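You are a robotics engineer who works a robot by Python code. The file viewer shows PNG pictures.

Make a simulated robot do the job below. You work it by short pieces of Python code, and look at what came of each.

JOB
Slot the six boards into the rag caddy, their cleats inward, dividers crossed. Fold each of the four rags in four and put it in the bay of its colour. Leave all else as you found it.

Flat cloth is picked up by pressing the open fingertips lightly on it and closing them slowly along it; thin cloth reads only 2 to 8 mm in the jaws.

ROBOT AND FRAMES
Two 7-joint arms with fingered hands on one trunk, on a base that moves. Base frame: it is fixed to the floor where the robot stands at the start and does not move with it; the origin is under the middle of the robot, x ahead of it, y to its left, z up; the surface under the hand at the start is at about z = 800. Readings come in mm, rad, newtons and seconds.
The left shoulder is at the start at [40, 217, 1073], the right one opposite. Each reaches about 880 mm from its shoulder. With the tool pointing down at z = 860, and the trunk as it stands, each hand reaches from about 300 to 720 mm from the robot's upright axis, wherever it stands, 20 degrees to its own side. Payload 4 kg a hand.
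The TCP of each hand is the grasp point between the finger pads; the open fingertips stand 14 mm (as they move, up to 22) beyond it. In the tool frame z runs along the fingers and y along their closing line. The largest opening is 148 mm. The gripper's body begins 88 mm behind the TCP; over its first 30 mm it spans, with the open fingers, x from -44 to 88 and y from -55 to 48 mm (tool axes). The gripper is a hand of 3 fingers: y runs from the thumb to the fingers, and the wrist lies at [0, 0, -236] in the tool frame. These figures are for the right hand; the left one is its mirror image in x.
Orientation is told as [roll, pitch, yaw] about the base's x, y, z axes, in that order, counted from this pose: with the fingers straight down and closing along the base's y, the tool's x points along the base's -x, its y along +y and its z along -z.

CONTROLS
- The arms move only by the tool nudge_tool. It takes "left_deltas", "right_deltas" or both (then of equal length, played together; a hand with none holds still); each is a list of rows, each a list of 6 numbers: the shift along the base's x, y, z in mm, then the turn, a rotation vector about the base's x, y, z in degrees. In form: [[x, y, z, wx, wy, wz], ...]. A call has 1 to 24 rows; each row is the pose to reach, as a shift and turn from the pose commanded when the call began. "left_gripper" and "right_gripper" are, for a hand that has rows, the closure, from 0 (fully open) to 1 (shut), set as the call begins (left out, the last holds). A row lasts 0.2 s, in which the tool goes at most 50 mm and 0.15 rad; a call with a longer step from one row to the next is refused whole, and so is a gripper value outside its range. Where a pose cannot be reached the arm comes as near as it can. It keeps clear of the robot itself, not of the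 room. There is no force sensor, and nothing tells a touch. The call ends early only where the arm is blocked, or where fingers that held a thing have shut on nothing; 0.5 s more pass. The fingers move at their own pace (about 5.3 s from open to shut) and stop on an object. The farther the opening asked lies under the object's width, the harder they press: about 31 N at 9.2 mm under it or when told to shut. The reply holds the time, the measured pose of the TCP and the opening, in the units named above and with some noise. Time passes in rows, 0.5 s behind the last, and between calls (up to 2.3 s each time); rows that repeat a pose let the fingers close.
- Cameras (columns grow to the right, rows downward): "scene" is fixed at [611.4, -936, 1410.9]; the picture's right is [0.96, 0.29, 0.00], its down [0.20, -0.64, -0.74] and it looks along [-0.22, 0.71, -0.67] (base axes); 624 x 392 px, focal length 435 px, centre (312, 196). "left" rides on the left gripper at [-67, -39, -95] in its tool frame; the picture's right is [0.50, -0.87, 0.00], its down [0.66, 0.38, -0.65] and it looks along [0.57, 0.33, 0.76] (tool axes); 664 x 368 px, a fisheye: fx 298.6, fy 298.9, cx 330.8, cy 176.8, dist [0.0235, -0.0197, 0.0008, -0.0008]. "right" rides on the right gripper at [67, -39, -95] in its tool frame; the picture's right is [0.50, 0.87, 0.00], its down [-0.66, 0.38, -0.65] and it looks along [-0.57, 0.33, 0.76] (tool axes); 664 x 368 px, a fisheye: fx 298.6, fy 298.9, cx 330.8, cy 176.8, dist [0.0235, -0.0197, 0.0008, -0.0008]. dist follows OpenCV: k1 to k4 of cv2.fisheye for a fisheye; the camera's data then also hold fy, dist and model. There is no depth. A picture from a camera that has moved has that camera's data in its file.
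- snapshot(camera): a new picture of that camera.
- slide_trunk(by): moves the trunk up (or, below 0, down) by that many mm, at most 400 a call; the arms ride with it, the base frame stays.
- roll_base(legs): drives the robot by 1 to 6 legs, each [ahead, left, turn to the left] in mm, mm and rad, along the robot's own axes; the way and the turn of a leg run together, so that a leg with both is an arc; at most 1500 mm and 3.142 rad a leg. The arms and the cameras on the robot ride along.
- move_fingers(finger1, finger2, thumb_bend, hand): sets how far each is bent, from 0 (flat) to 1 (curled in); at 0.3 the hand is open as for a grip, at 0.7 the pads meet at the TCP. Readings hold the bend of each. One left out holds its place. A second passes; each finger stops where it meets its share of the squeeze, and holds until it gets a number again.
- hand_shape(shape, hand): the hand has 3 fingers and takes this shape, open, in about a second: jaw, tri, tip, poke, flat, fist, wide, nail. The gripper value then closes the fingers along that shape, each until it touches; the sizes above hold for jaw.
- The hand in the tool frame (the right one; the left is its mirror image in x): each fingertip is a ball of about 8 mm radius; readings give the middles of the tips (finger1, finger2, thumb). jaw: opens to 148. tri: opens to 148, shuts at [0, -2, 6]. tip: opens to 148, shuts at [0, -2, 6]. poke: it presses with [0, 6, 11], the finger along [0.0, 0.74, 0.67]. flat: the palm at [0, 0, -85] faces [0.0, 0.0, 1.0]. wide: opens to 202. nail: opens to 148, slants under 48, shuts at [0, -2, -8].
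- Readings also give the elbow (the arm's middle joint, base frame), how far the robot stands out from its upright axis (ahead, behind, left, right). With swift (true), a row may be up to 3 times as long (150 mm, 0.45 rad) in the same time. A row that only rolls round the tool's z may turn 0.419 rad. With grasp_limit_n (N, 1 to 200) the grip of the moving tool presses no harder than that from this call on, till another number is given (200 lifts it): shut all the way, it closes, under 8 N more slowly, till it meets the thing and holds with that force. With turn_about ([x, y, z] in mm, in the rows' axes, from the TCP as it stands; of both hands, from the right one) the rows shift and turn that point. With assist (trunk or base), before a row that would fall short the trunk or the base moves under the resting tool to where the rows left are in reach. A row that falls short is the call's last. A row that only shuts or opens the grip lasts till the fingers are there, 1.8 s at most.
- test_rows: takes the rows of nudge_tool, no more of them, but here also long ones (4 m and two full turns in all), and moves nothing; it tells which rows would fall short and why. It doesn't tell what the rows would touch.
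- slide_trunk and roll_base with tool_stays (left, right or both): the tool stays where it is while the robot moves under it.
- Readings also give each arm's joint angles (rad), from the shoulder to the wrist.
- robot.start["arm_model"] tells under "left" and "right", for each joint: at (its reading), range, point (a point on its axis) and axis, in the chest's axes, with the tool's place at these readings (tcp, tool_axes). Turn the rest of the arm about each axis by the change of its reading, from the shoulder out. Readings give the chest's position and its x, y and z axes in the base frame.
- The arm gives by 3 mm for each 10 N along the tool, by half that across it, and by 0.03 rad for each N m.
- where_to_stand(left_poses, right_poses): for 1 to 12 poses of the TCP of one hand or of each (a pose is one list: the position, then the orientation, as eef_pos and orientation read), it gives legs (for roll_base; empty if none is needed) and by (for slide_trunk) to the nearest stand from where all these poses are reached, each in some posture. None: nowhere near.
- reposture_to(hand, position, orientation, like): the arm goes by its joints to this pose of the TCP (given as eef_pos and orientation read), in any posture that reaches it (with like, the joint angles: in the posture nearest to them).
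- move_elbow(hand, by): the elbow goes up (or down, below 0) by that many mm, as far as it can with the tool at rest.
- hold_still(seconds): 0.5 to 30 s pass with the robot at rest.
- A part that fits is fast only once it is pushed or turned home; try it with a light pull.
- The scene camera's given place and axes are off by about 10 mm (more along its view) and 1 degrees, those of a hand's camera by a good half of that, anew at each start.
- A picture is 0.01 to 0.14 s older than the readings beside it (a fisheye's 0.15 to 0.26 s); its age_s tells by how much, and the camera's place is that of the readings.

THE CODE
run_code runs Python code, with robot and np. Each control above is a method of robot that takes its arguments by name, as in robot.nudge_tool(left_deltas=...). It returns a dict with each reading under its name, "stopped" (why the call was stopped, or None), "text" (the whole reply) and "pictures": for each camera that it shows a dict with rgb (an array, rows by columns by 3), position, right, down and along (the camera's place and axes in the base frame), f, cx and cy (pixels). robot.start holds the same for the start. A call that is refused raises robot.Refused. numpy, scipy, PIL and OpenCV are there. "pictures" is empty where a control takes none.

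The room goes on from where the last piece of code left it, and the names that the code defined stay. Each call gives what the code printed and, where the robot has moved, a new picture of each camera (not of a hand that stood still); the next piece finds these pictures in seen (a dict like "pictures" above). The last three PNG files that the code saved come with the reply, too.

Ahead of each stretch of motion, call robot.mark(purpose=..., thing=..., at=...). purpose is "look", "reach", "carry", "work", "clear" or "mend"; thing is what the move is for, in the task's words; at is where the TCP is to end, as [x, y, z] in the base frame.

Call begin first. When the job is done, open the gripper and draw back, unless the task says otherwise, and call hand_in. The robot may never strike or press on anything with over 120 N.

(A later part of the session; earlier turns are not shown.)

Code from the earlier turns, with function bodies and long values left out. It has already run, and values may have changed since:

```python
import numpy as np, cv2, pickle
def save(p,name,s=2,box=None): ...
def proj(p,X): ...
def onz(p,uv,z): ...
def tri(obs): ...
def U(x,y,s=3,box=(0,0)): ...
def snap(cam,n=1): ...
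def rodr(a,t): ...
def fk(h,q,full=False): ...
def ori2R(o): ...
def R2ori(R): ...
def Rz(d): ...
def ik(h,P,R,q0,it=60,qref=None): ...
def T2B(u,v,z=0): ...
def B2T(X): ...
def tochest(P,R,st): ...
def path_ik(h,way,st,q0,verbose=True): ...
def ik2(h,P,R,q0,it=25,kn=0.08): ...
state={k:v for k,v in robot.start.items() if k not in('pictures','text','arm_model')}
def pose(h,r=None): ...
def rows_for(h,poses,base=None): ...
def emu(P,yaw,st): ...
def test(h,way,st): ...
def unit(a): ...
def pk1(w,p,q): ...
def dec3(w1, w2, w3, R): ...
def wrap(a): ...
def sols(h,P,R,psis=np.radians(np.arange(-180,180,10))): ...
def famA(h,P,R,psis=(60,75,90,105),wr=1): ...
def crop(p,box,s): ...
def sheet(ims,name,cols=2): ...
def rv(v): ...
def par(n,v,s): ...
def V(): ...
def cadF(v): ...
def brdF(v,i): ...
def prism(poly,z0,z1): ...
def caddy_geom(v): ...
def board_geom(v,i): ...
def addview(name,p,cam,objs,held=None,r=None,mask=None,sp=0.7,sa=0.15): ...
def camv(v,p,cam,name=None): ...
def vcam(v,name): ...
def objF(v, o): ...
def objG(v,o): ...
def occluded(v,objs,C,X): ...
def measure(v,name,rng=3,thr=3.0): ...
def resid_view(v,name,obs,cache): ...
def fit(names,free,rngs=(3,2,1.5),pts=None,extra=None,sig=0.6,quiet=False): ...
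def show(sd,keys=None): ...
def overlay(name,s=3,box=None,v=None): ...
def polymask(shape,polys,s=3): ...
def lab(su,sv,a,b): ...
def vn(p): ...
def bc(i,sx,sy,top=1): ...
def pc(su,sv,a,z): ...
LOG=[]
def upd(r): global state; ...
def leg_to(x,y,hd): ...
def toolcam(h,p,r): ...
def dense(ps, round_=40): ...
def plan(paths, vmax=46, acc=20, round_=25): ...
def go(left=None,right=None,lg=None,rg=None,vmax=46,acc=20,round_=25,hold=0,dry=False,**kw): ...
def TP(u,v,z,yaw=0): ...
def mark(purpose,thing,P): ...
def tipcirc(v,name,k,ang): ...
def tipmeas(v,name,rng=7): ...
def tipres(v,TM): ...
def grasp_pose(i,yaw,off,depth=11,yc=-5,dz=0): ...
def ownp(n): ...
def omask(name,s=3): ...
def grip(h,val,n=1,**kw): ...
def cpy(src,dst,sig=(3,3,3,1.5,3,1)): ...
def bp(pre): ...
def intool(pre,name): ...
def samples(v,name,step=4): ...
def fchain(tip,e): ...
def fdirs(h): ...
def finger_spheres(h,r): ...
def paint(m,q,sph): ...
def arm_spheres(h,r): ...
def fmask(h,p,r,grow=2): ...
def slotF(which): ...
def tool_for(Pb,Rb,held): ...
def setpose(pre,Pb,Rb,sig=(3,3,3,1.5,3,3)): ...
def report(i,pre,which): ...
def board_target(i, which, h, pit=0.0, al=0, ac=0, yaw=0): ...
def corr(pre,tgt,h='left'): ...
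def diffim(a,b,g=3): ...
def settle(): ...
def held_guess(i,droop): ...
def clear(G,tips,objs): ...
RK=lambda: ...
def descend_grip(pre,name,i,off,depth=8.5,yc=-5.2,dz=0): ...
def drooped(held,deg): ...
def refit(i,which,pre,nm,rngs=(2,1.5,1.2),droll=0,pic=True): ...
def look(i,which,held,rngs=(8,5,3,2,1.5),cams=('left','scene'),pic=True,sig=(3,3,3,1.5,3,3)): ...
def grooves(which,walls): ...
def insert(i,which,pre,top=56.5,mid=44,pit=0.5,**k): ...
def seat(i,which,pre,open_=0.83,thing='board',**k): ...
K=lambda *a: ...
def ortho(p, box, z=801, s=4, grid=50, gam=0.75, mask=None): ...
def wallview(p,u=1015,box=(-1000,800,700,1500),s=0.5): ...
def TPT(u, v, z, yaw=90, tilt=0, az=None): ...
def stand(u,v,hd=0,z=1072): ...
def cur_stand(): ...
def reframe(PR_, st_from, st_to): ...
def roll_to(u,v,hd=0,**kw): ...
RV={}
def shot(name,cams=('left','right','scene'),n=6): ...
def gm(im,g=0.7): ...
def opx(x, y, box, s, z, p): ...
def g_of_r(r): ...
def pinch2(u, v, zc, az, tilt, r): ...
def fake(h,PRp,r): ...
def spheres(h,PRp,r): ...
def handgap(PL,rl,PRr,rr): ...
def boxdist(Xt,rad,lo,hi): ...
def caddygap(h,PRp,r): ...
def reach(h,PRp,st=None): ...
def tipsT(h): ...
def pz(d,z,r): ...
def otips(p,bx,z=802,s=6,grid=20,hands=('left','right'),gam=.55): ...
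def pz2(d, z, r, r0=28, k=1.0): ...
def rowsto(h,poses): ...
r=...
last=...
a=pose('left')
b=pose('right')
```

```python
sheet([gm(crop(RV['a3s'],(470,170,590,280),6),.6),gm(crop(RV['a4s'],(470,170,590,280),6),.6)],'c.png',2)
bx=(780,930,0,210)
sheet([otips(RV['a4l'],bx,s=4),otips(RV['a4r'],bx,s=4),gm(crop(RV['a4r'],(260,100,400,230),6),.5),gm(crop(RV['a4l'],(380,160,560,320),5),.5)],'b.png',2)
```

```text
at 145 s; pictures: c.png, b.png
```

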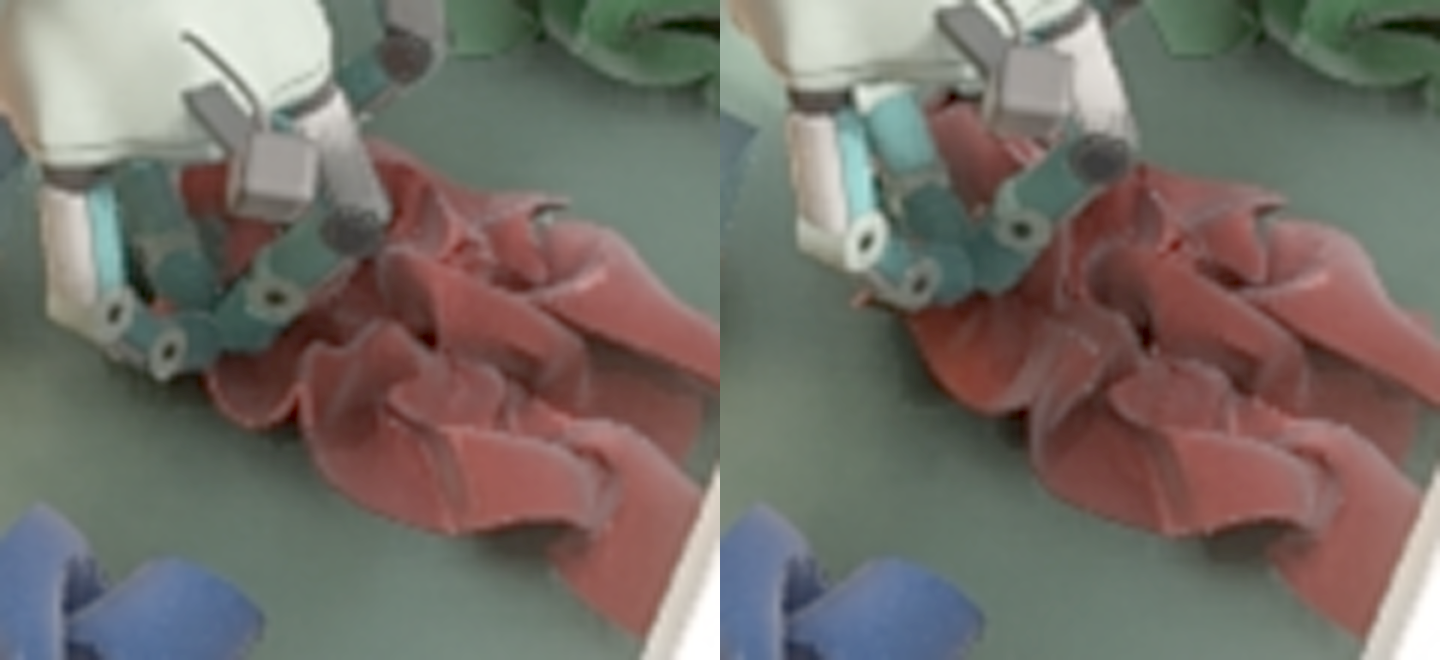

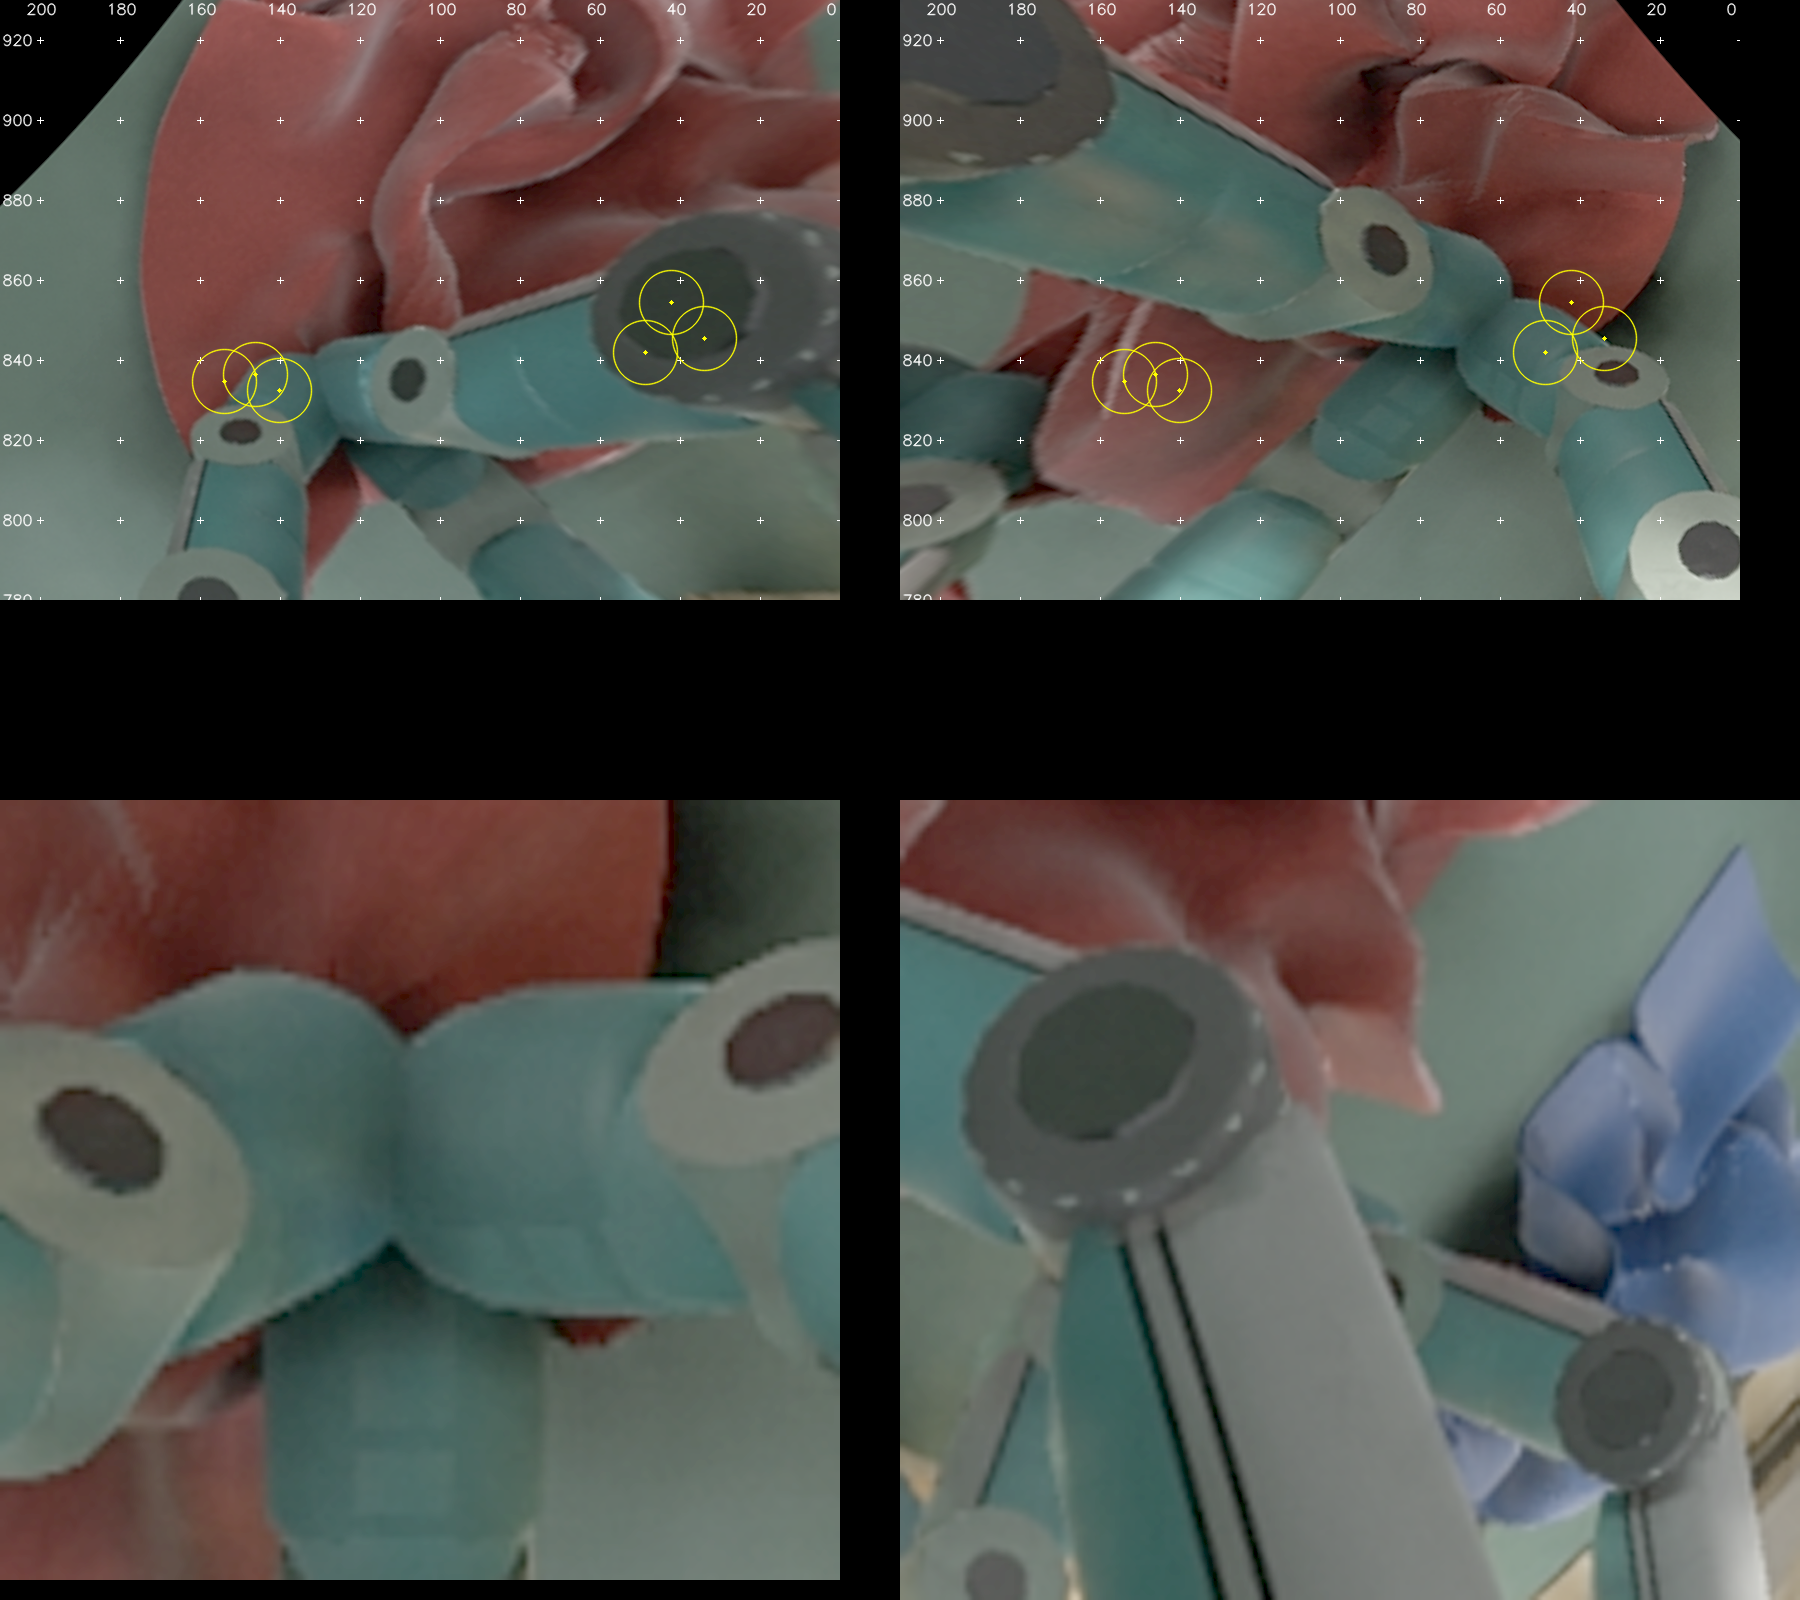

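```python
sheet([gm(crop(RV['a3l'],(200,100,400,260),4),.5),gm(crop(RV['a4l'],(200,100,400,260),4),.5),gm(crop(RV['a3r'],(160,220,340,368),4),.5),gm(crop(RV['a4r'],(160,220,340,368),4),.5)],'b.png',2)
X,e=tri([(RV['a4l'],np.array([259,222.])),(RV['a4r'],np.array([282,308.]))]); print(B2T(X),e)
print(tipsT('left'),tipsT('right'))
```

```text
[794.9 148.7 829.8] [4.5, 3.3]
[[834.5 153.9 835.6]
 [832.3 140.2 836.3]
 [836.3 146.1 841.1]] [[845.5  33.9 843. ]
 [841.9  48.7 841.9]
 [854.3  42.1 846.4]]
at 145 s; pictures: b.png
```

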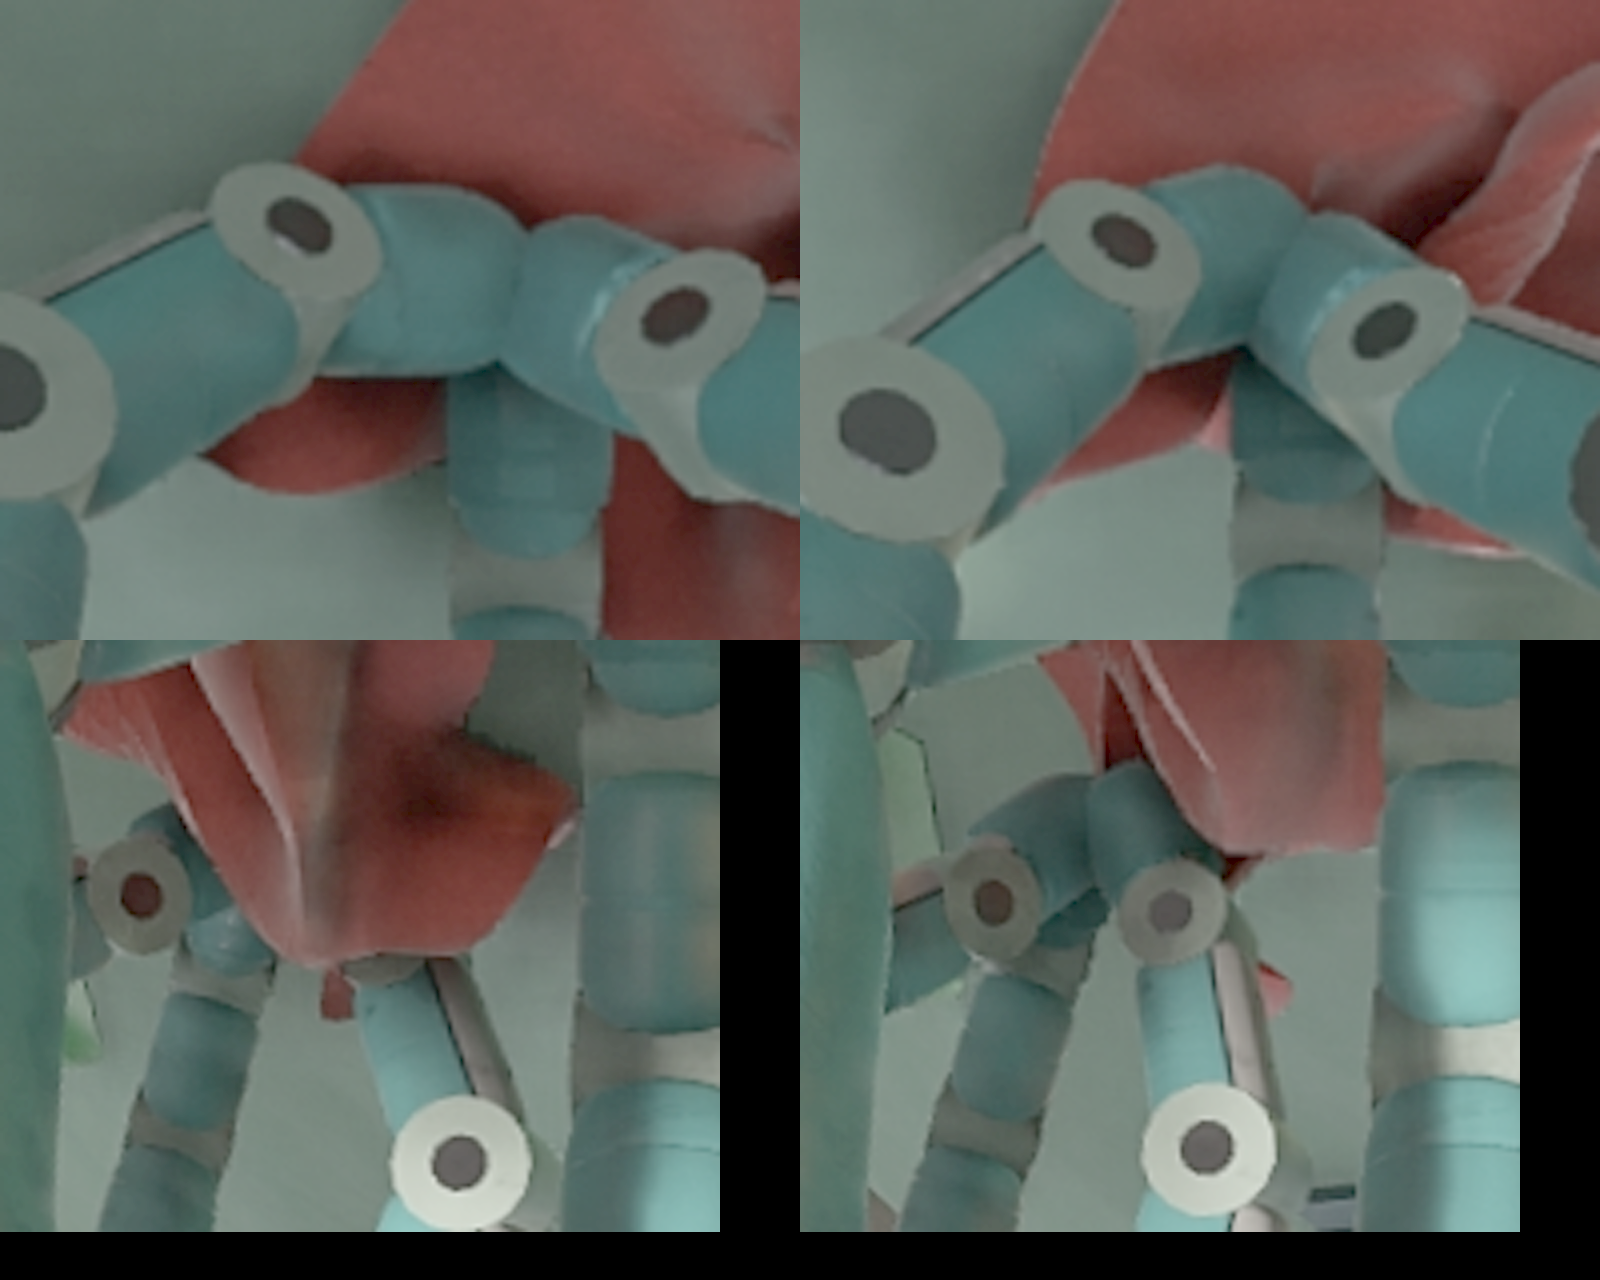

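```python
Lw=[TPT(815,172,960,80,22)]; Rw=[TPT(815,18,960,100,22)]
mark('carry','red rag',Lw[-1][0])
go(left=Lw,right=Rw,vmax=25,acc=8)
settle()
print(state['left_fingertips'],state['right_fingertips'])
shot('a5')
sheet([gm(crop(RV['a5l'],(60,0,600,368),2),.6),gm(crop(RV['a5r'],(60,0,600,368),2),.6),gm(crop(RV['a5s'],(440,90,624,274),4),.6)],'a.png',2)
```

```text
left rows 8 T [814.5 172.1 960.1] err [-0.4  0.3  0.1] [0.02, 0.25, -0.04] gap 0.0 q [1.68, 0.15, -1.37, 0.86, -2.38, 1.78, -0.02]
right rows 8 T [814.   18.2 960.5] err [-0.8  0.6  0.5] [-0.37, 0.2, -0.04] gap 15.6 q [1.81, 0.18, -1.72, 0.88, -1.98, 1.56, 0.07]
[[-7.0, 5.3, 8.3], [7.1, 4.5, 8.4], [0.2, 0.1, 4.5]] [[5.9, 3.0, 0.8], [-9.4, 3.8, 1.6], [-0.3, -7.8, 2.1]]
at 148 s; pictures: scene, right, left
```

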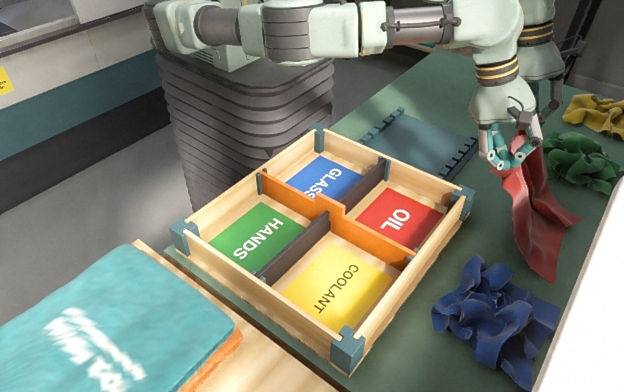

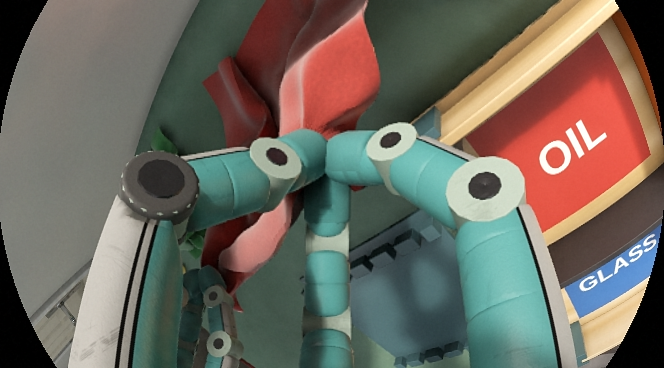

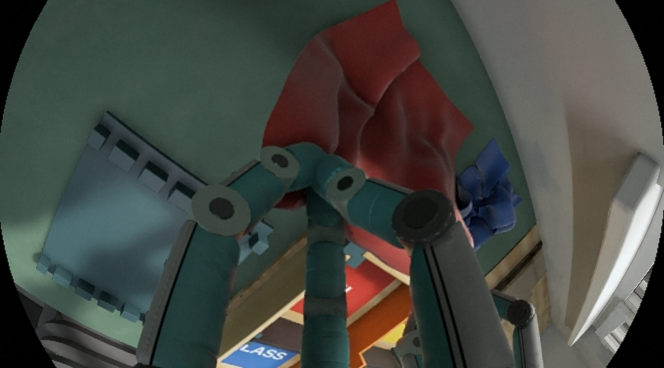

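```python
sheet([gm(crop(RV['a5l'],(150,0,550,368),2),.6),gm(crop(RV['a5r'],(100,0,500,368),2),.6),gm(crop(RV['a5s'],(440,100,624,294),4),.6)],'a.png',2)
```

```text
at 148 s; pictures: a.png
```

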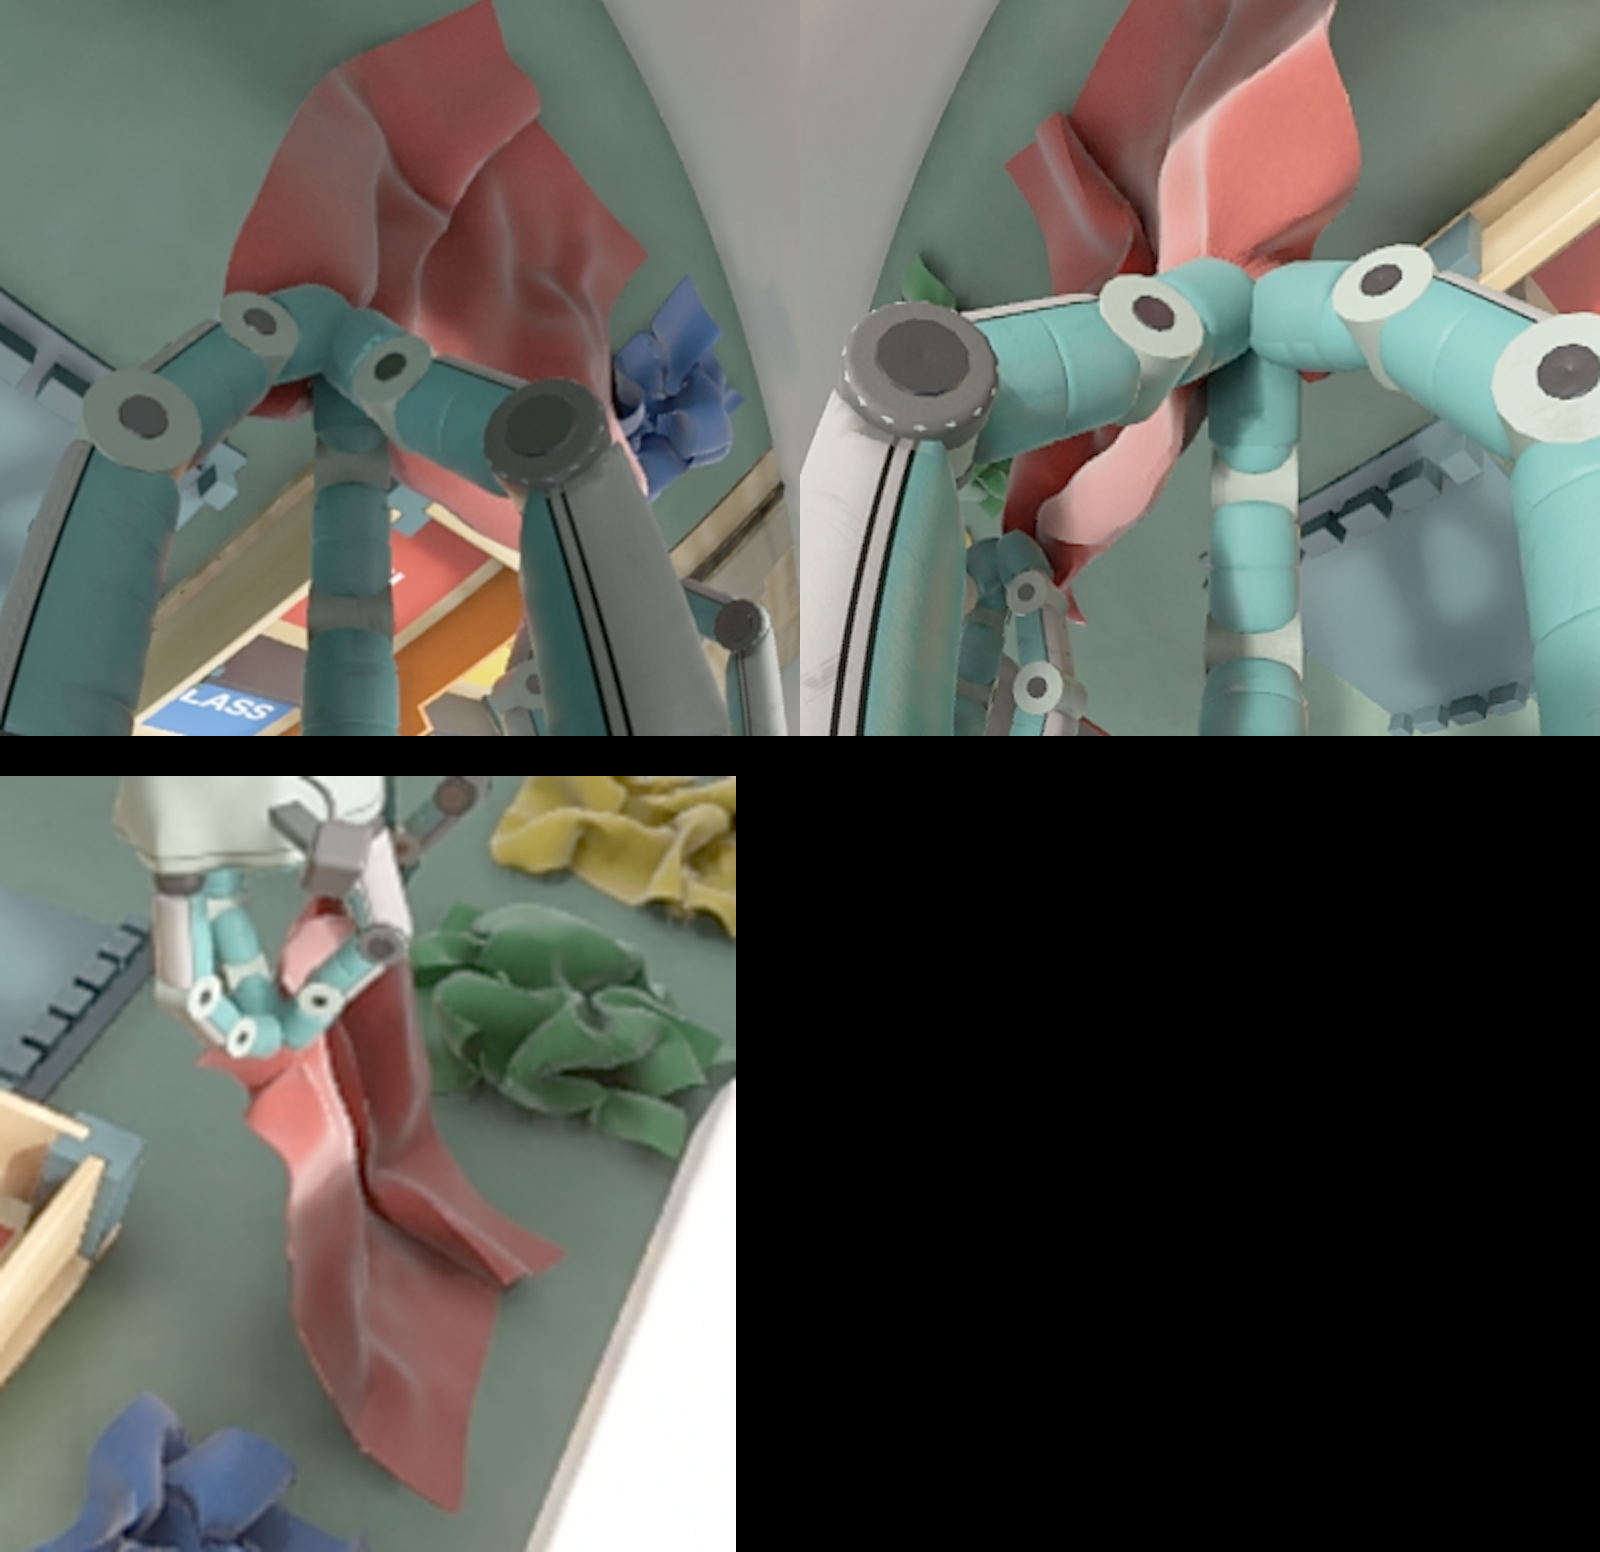

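```python
a=onz(RV['a5l'],np.array([[150+492/2,0.],[150+648/2,258/2]]),802); print(B2T(a),np.linalg.norm(a[0]-a[1]))
Lw=[TPT(770,188,1130,82,18)]; Rw=[TPT(770,8,1130,98,18)]
t=go(left=Lw,right=Rw,dry=True)
if 'every row' in t:
    mark('carry','red rag',Lw[-1][0])
    go(left=Lw,right=Rw,vmax=30,acc=8)
    settle()
    shot('a6')
    sheet([gm(crop(RV['a6l'],(150,0,550,368),2),.6),gm(crop(RV['a6r'],(100,0,500,368),2),.6),gm(crop(RV['a6s'],(420,20,624,274),3),.6)],'a.png',2)
```

```text
[[961.5 158.1 802. ]
 [963.  -35.3 802. ]] 193.39916058747883
6 rows; every row is in reach
left fingertips at the last pose, as now bent (base frame): [[786.0, -109.0, 1121.0], [779.0, -121.0, 1121.0], [785.0, -117.0, 1126.0]]
right fingertips at the last pose, as now bent (base frame): [[712.0, -289.0, 1128.0], [715.0, -274.0, 1127.0], [724.0, -286.0, 1130.0]]
left rows 9 T [ 770.5  188.3 1130.5] err [0.5 0.1 0.5] [-0.11, -0.19, -0.32] gap 0.0 q [2.03, 0.05, -1.5, 0.56, -2.25, 2.11, -0.34]
right rows 9 T [ 770.3    6.6 1130. ] err [-0.2 -1.4  0. ] [0.28, -0.06, -0.28] gap 15.6 q [2.1, 0.05, -1.81, 0.55, -1.87, 1.97, -0.3]
at 156 s; pictures: scene, right, left, a.png
```

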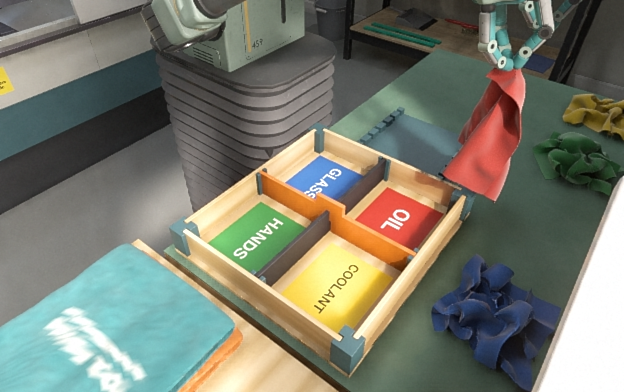

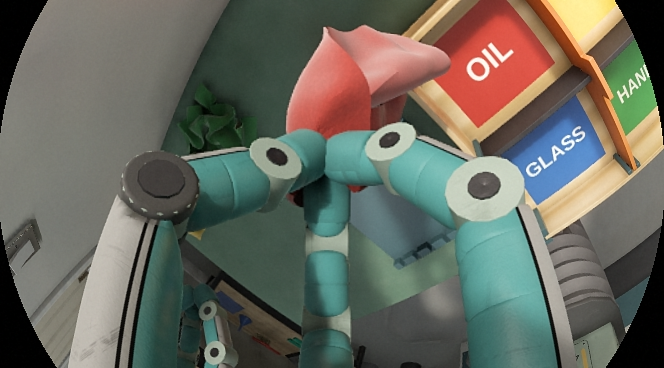

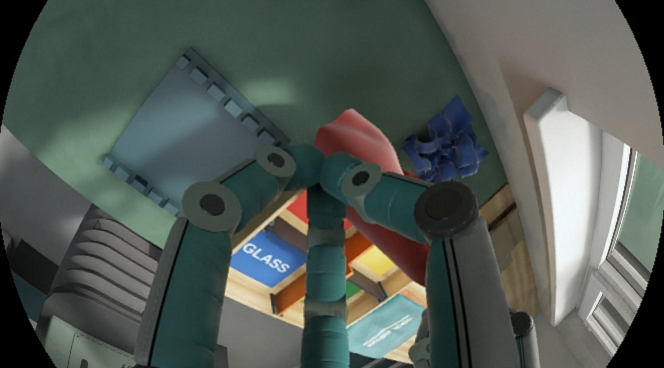

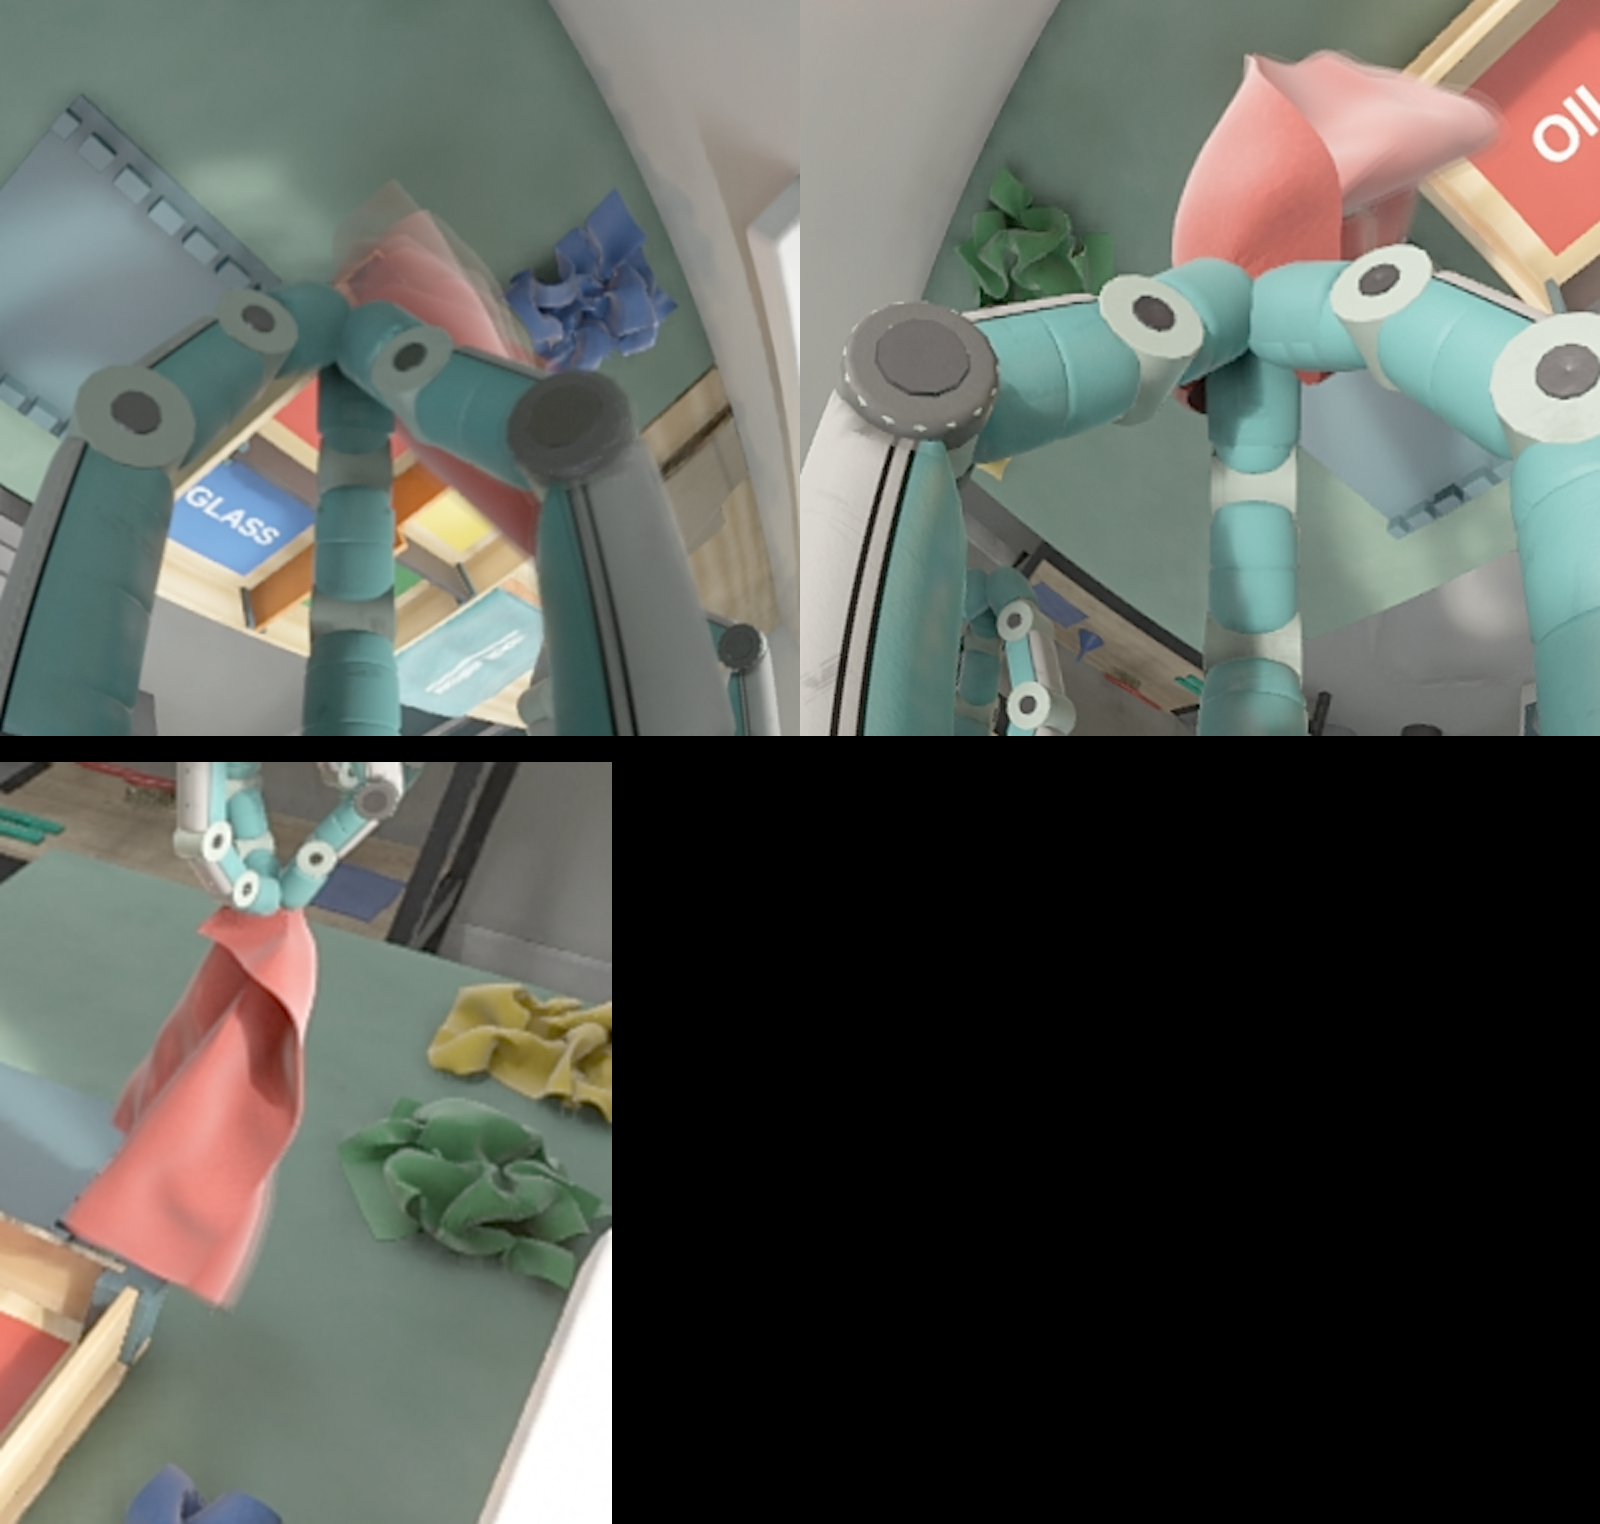

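```python
print(state['left_fingertips'],state['left_bend'],state['left_finger_gap'])
shot('a7',n=4)
sheet([gm(crop(RV['a7l'],(280,80,480,330),4),.6),gm(crop(RV['a7r'],(260,0,480,230),4),.6)],'a.png',2)
save(gm(RV['a7s']['rgb'],.7),'c.png',8,(425,40,545,215))
print(robot.snapshot(camera='scene')['text'])
```

```text
[[-8.6, 3.9, 9.4], [8.3, 4.1, 9.1], [-0.6, -3.8, 5.9]] [0.68, 0.68, 0.7] 0.0
taken
at 162 s; pictures: a.png, c.png
```

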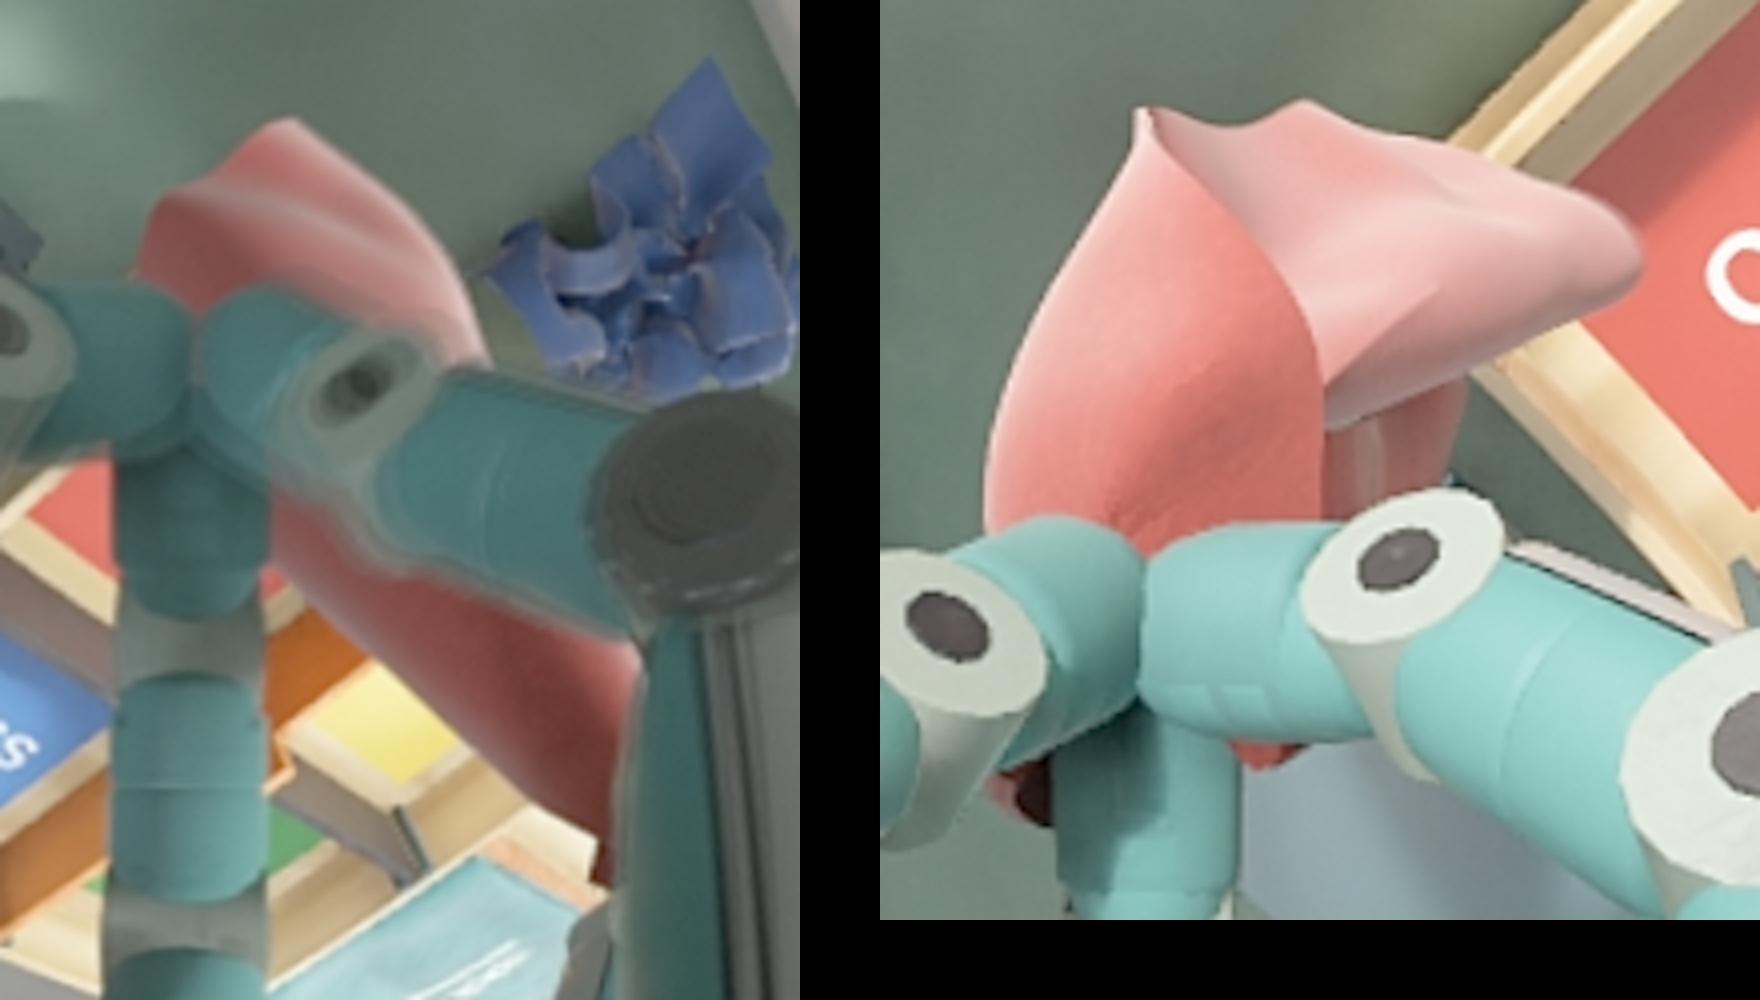

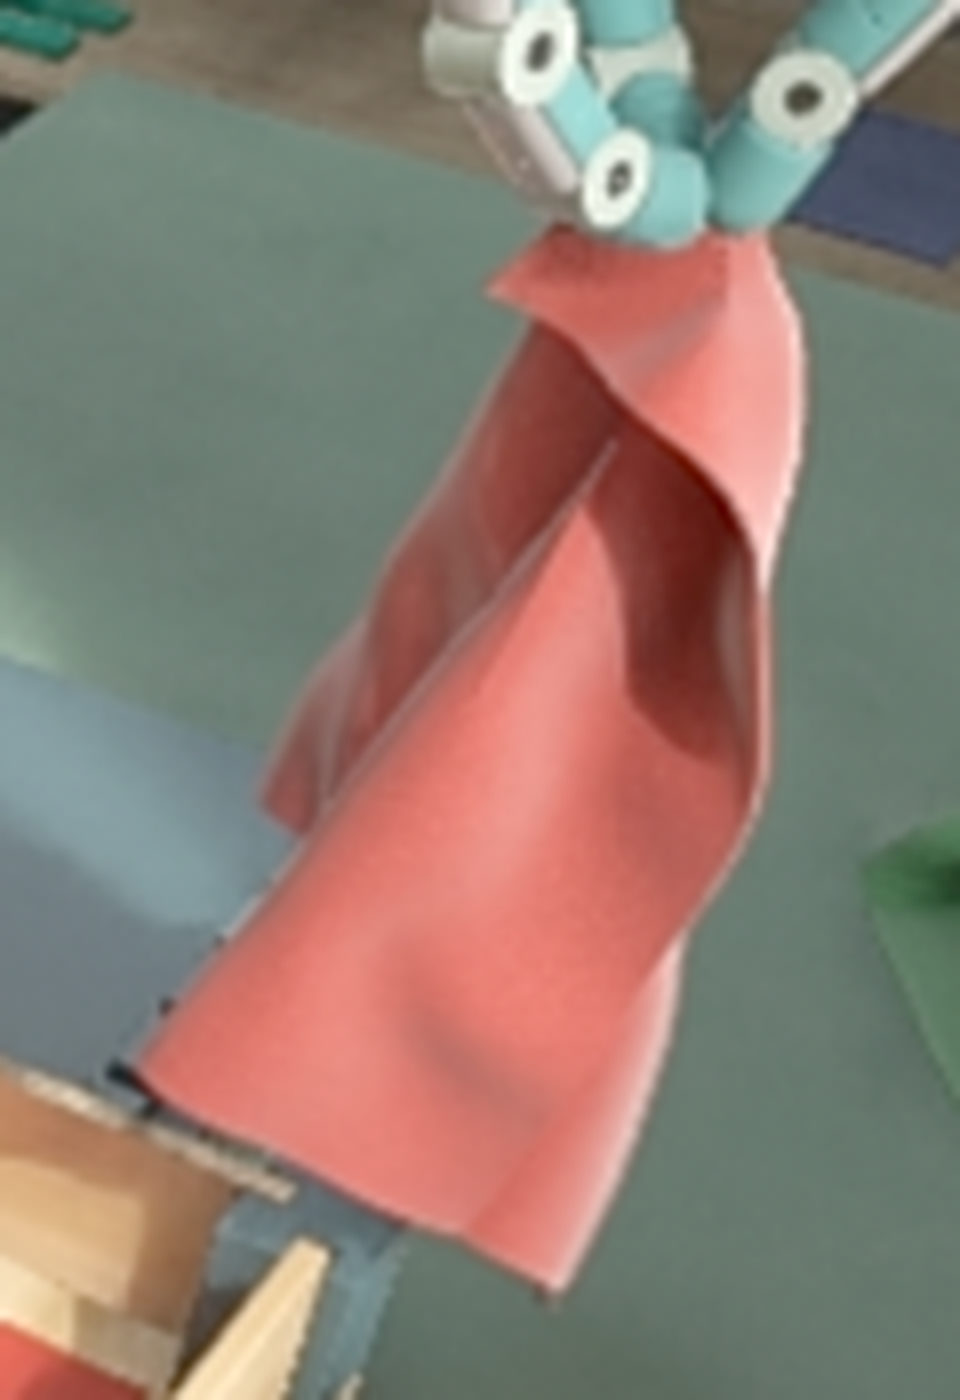

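```python
def epi(pa,uv,pb,zs,im,box,s,col=(255,255,0)):
    for z in zs:
        X=onz(pa,np.array([uv],float),z); q=proj(pb,X)[0]; c=(int((q[0]-box[0]+.5)*s),int((q[1]-box[1]+.5)*s))
        cv2.circle(im,c,3,col,-1); cv2.putText(im,str(z),(c[0]+4,c[1]),0,0.4,col,1,cv2.LINE_AA)
S_=RV['a7s']; pts={'A':(425+555/8,40+1295/8),'B':(425+135/8,40+1075/8),'C':(425+262/8,40+800/8),'D':(425+755/8,40+800/8)}
bl=(220,80,480,330); br=(260,0,480,230)
il=gm(crop(RV['a7l'],bl,4),.6).copy(); ir=gm(crop(RV['a7r'],br,4),.6).copy()
for (k,uv),col in zip(pts.items(),((255,255,0),(0,255,255),(255,255,255),(0,255,0))):
    uv=np.array(uv)-.5
    epi(S_,uv,RV['a7l'],range(820,1060,20),il,bl,4,col); epi(S_,uv,RV['a7r'],range(820,1060,20),ir,br,4,col)
sheet([il,ir],'a.png',2)
```

```text
at 162 s; pictures: none, as the robot has not moved
```

```python
_cnt=[0]
def show(ims,cols=2):
    _cnt[0]+=1; sheet(ims if isinstance(ims,list) else [ims],'v%03d.png'%_cnt[0],cols if isinstance(ims,list) else 1)
show([il,ir])
```

```text
at 162 s; pictures: none, as the robot has not moved
```

```python
import os,glob,time
print(os.getcwd()); print([(f,os.path.getsize(f),round(time.time()-os.path.getmtime(f))) for f in sorted(glob.glob('*.png'),key=os.path.getmtime)[-6:]])
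print(il.shape,ir.shape)
```

```text
/workdir/runs/start0
[('o.png', 574389, 427), ('r.png', 823558, 425), ('b.png', 1152294, 142), ('c.png', 510618, 36), ('a.png', 1327290, 15), ('v001.png', 1327290, 7)]
(1000, 1040, 3) (920, 880, 3)
at 162 s; pictures: none, as the robot has not moved
```

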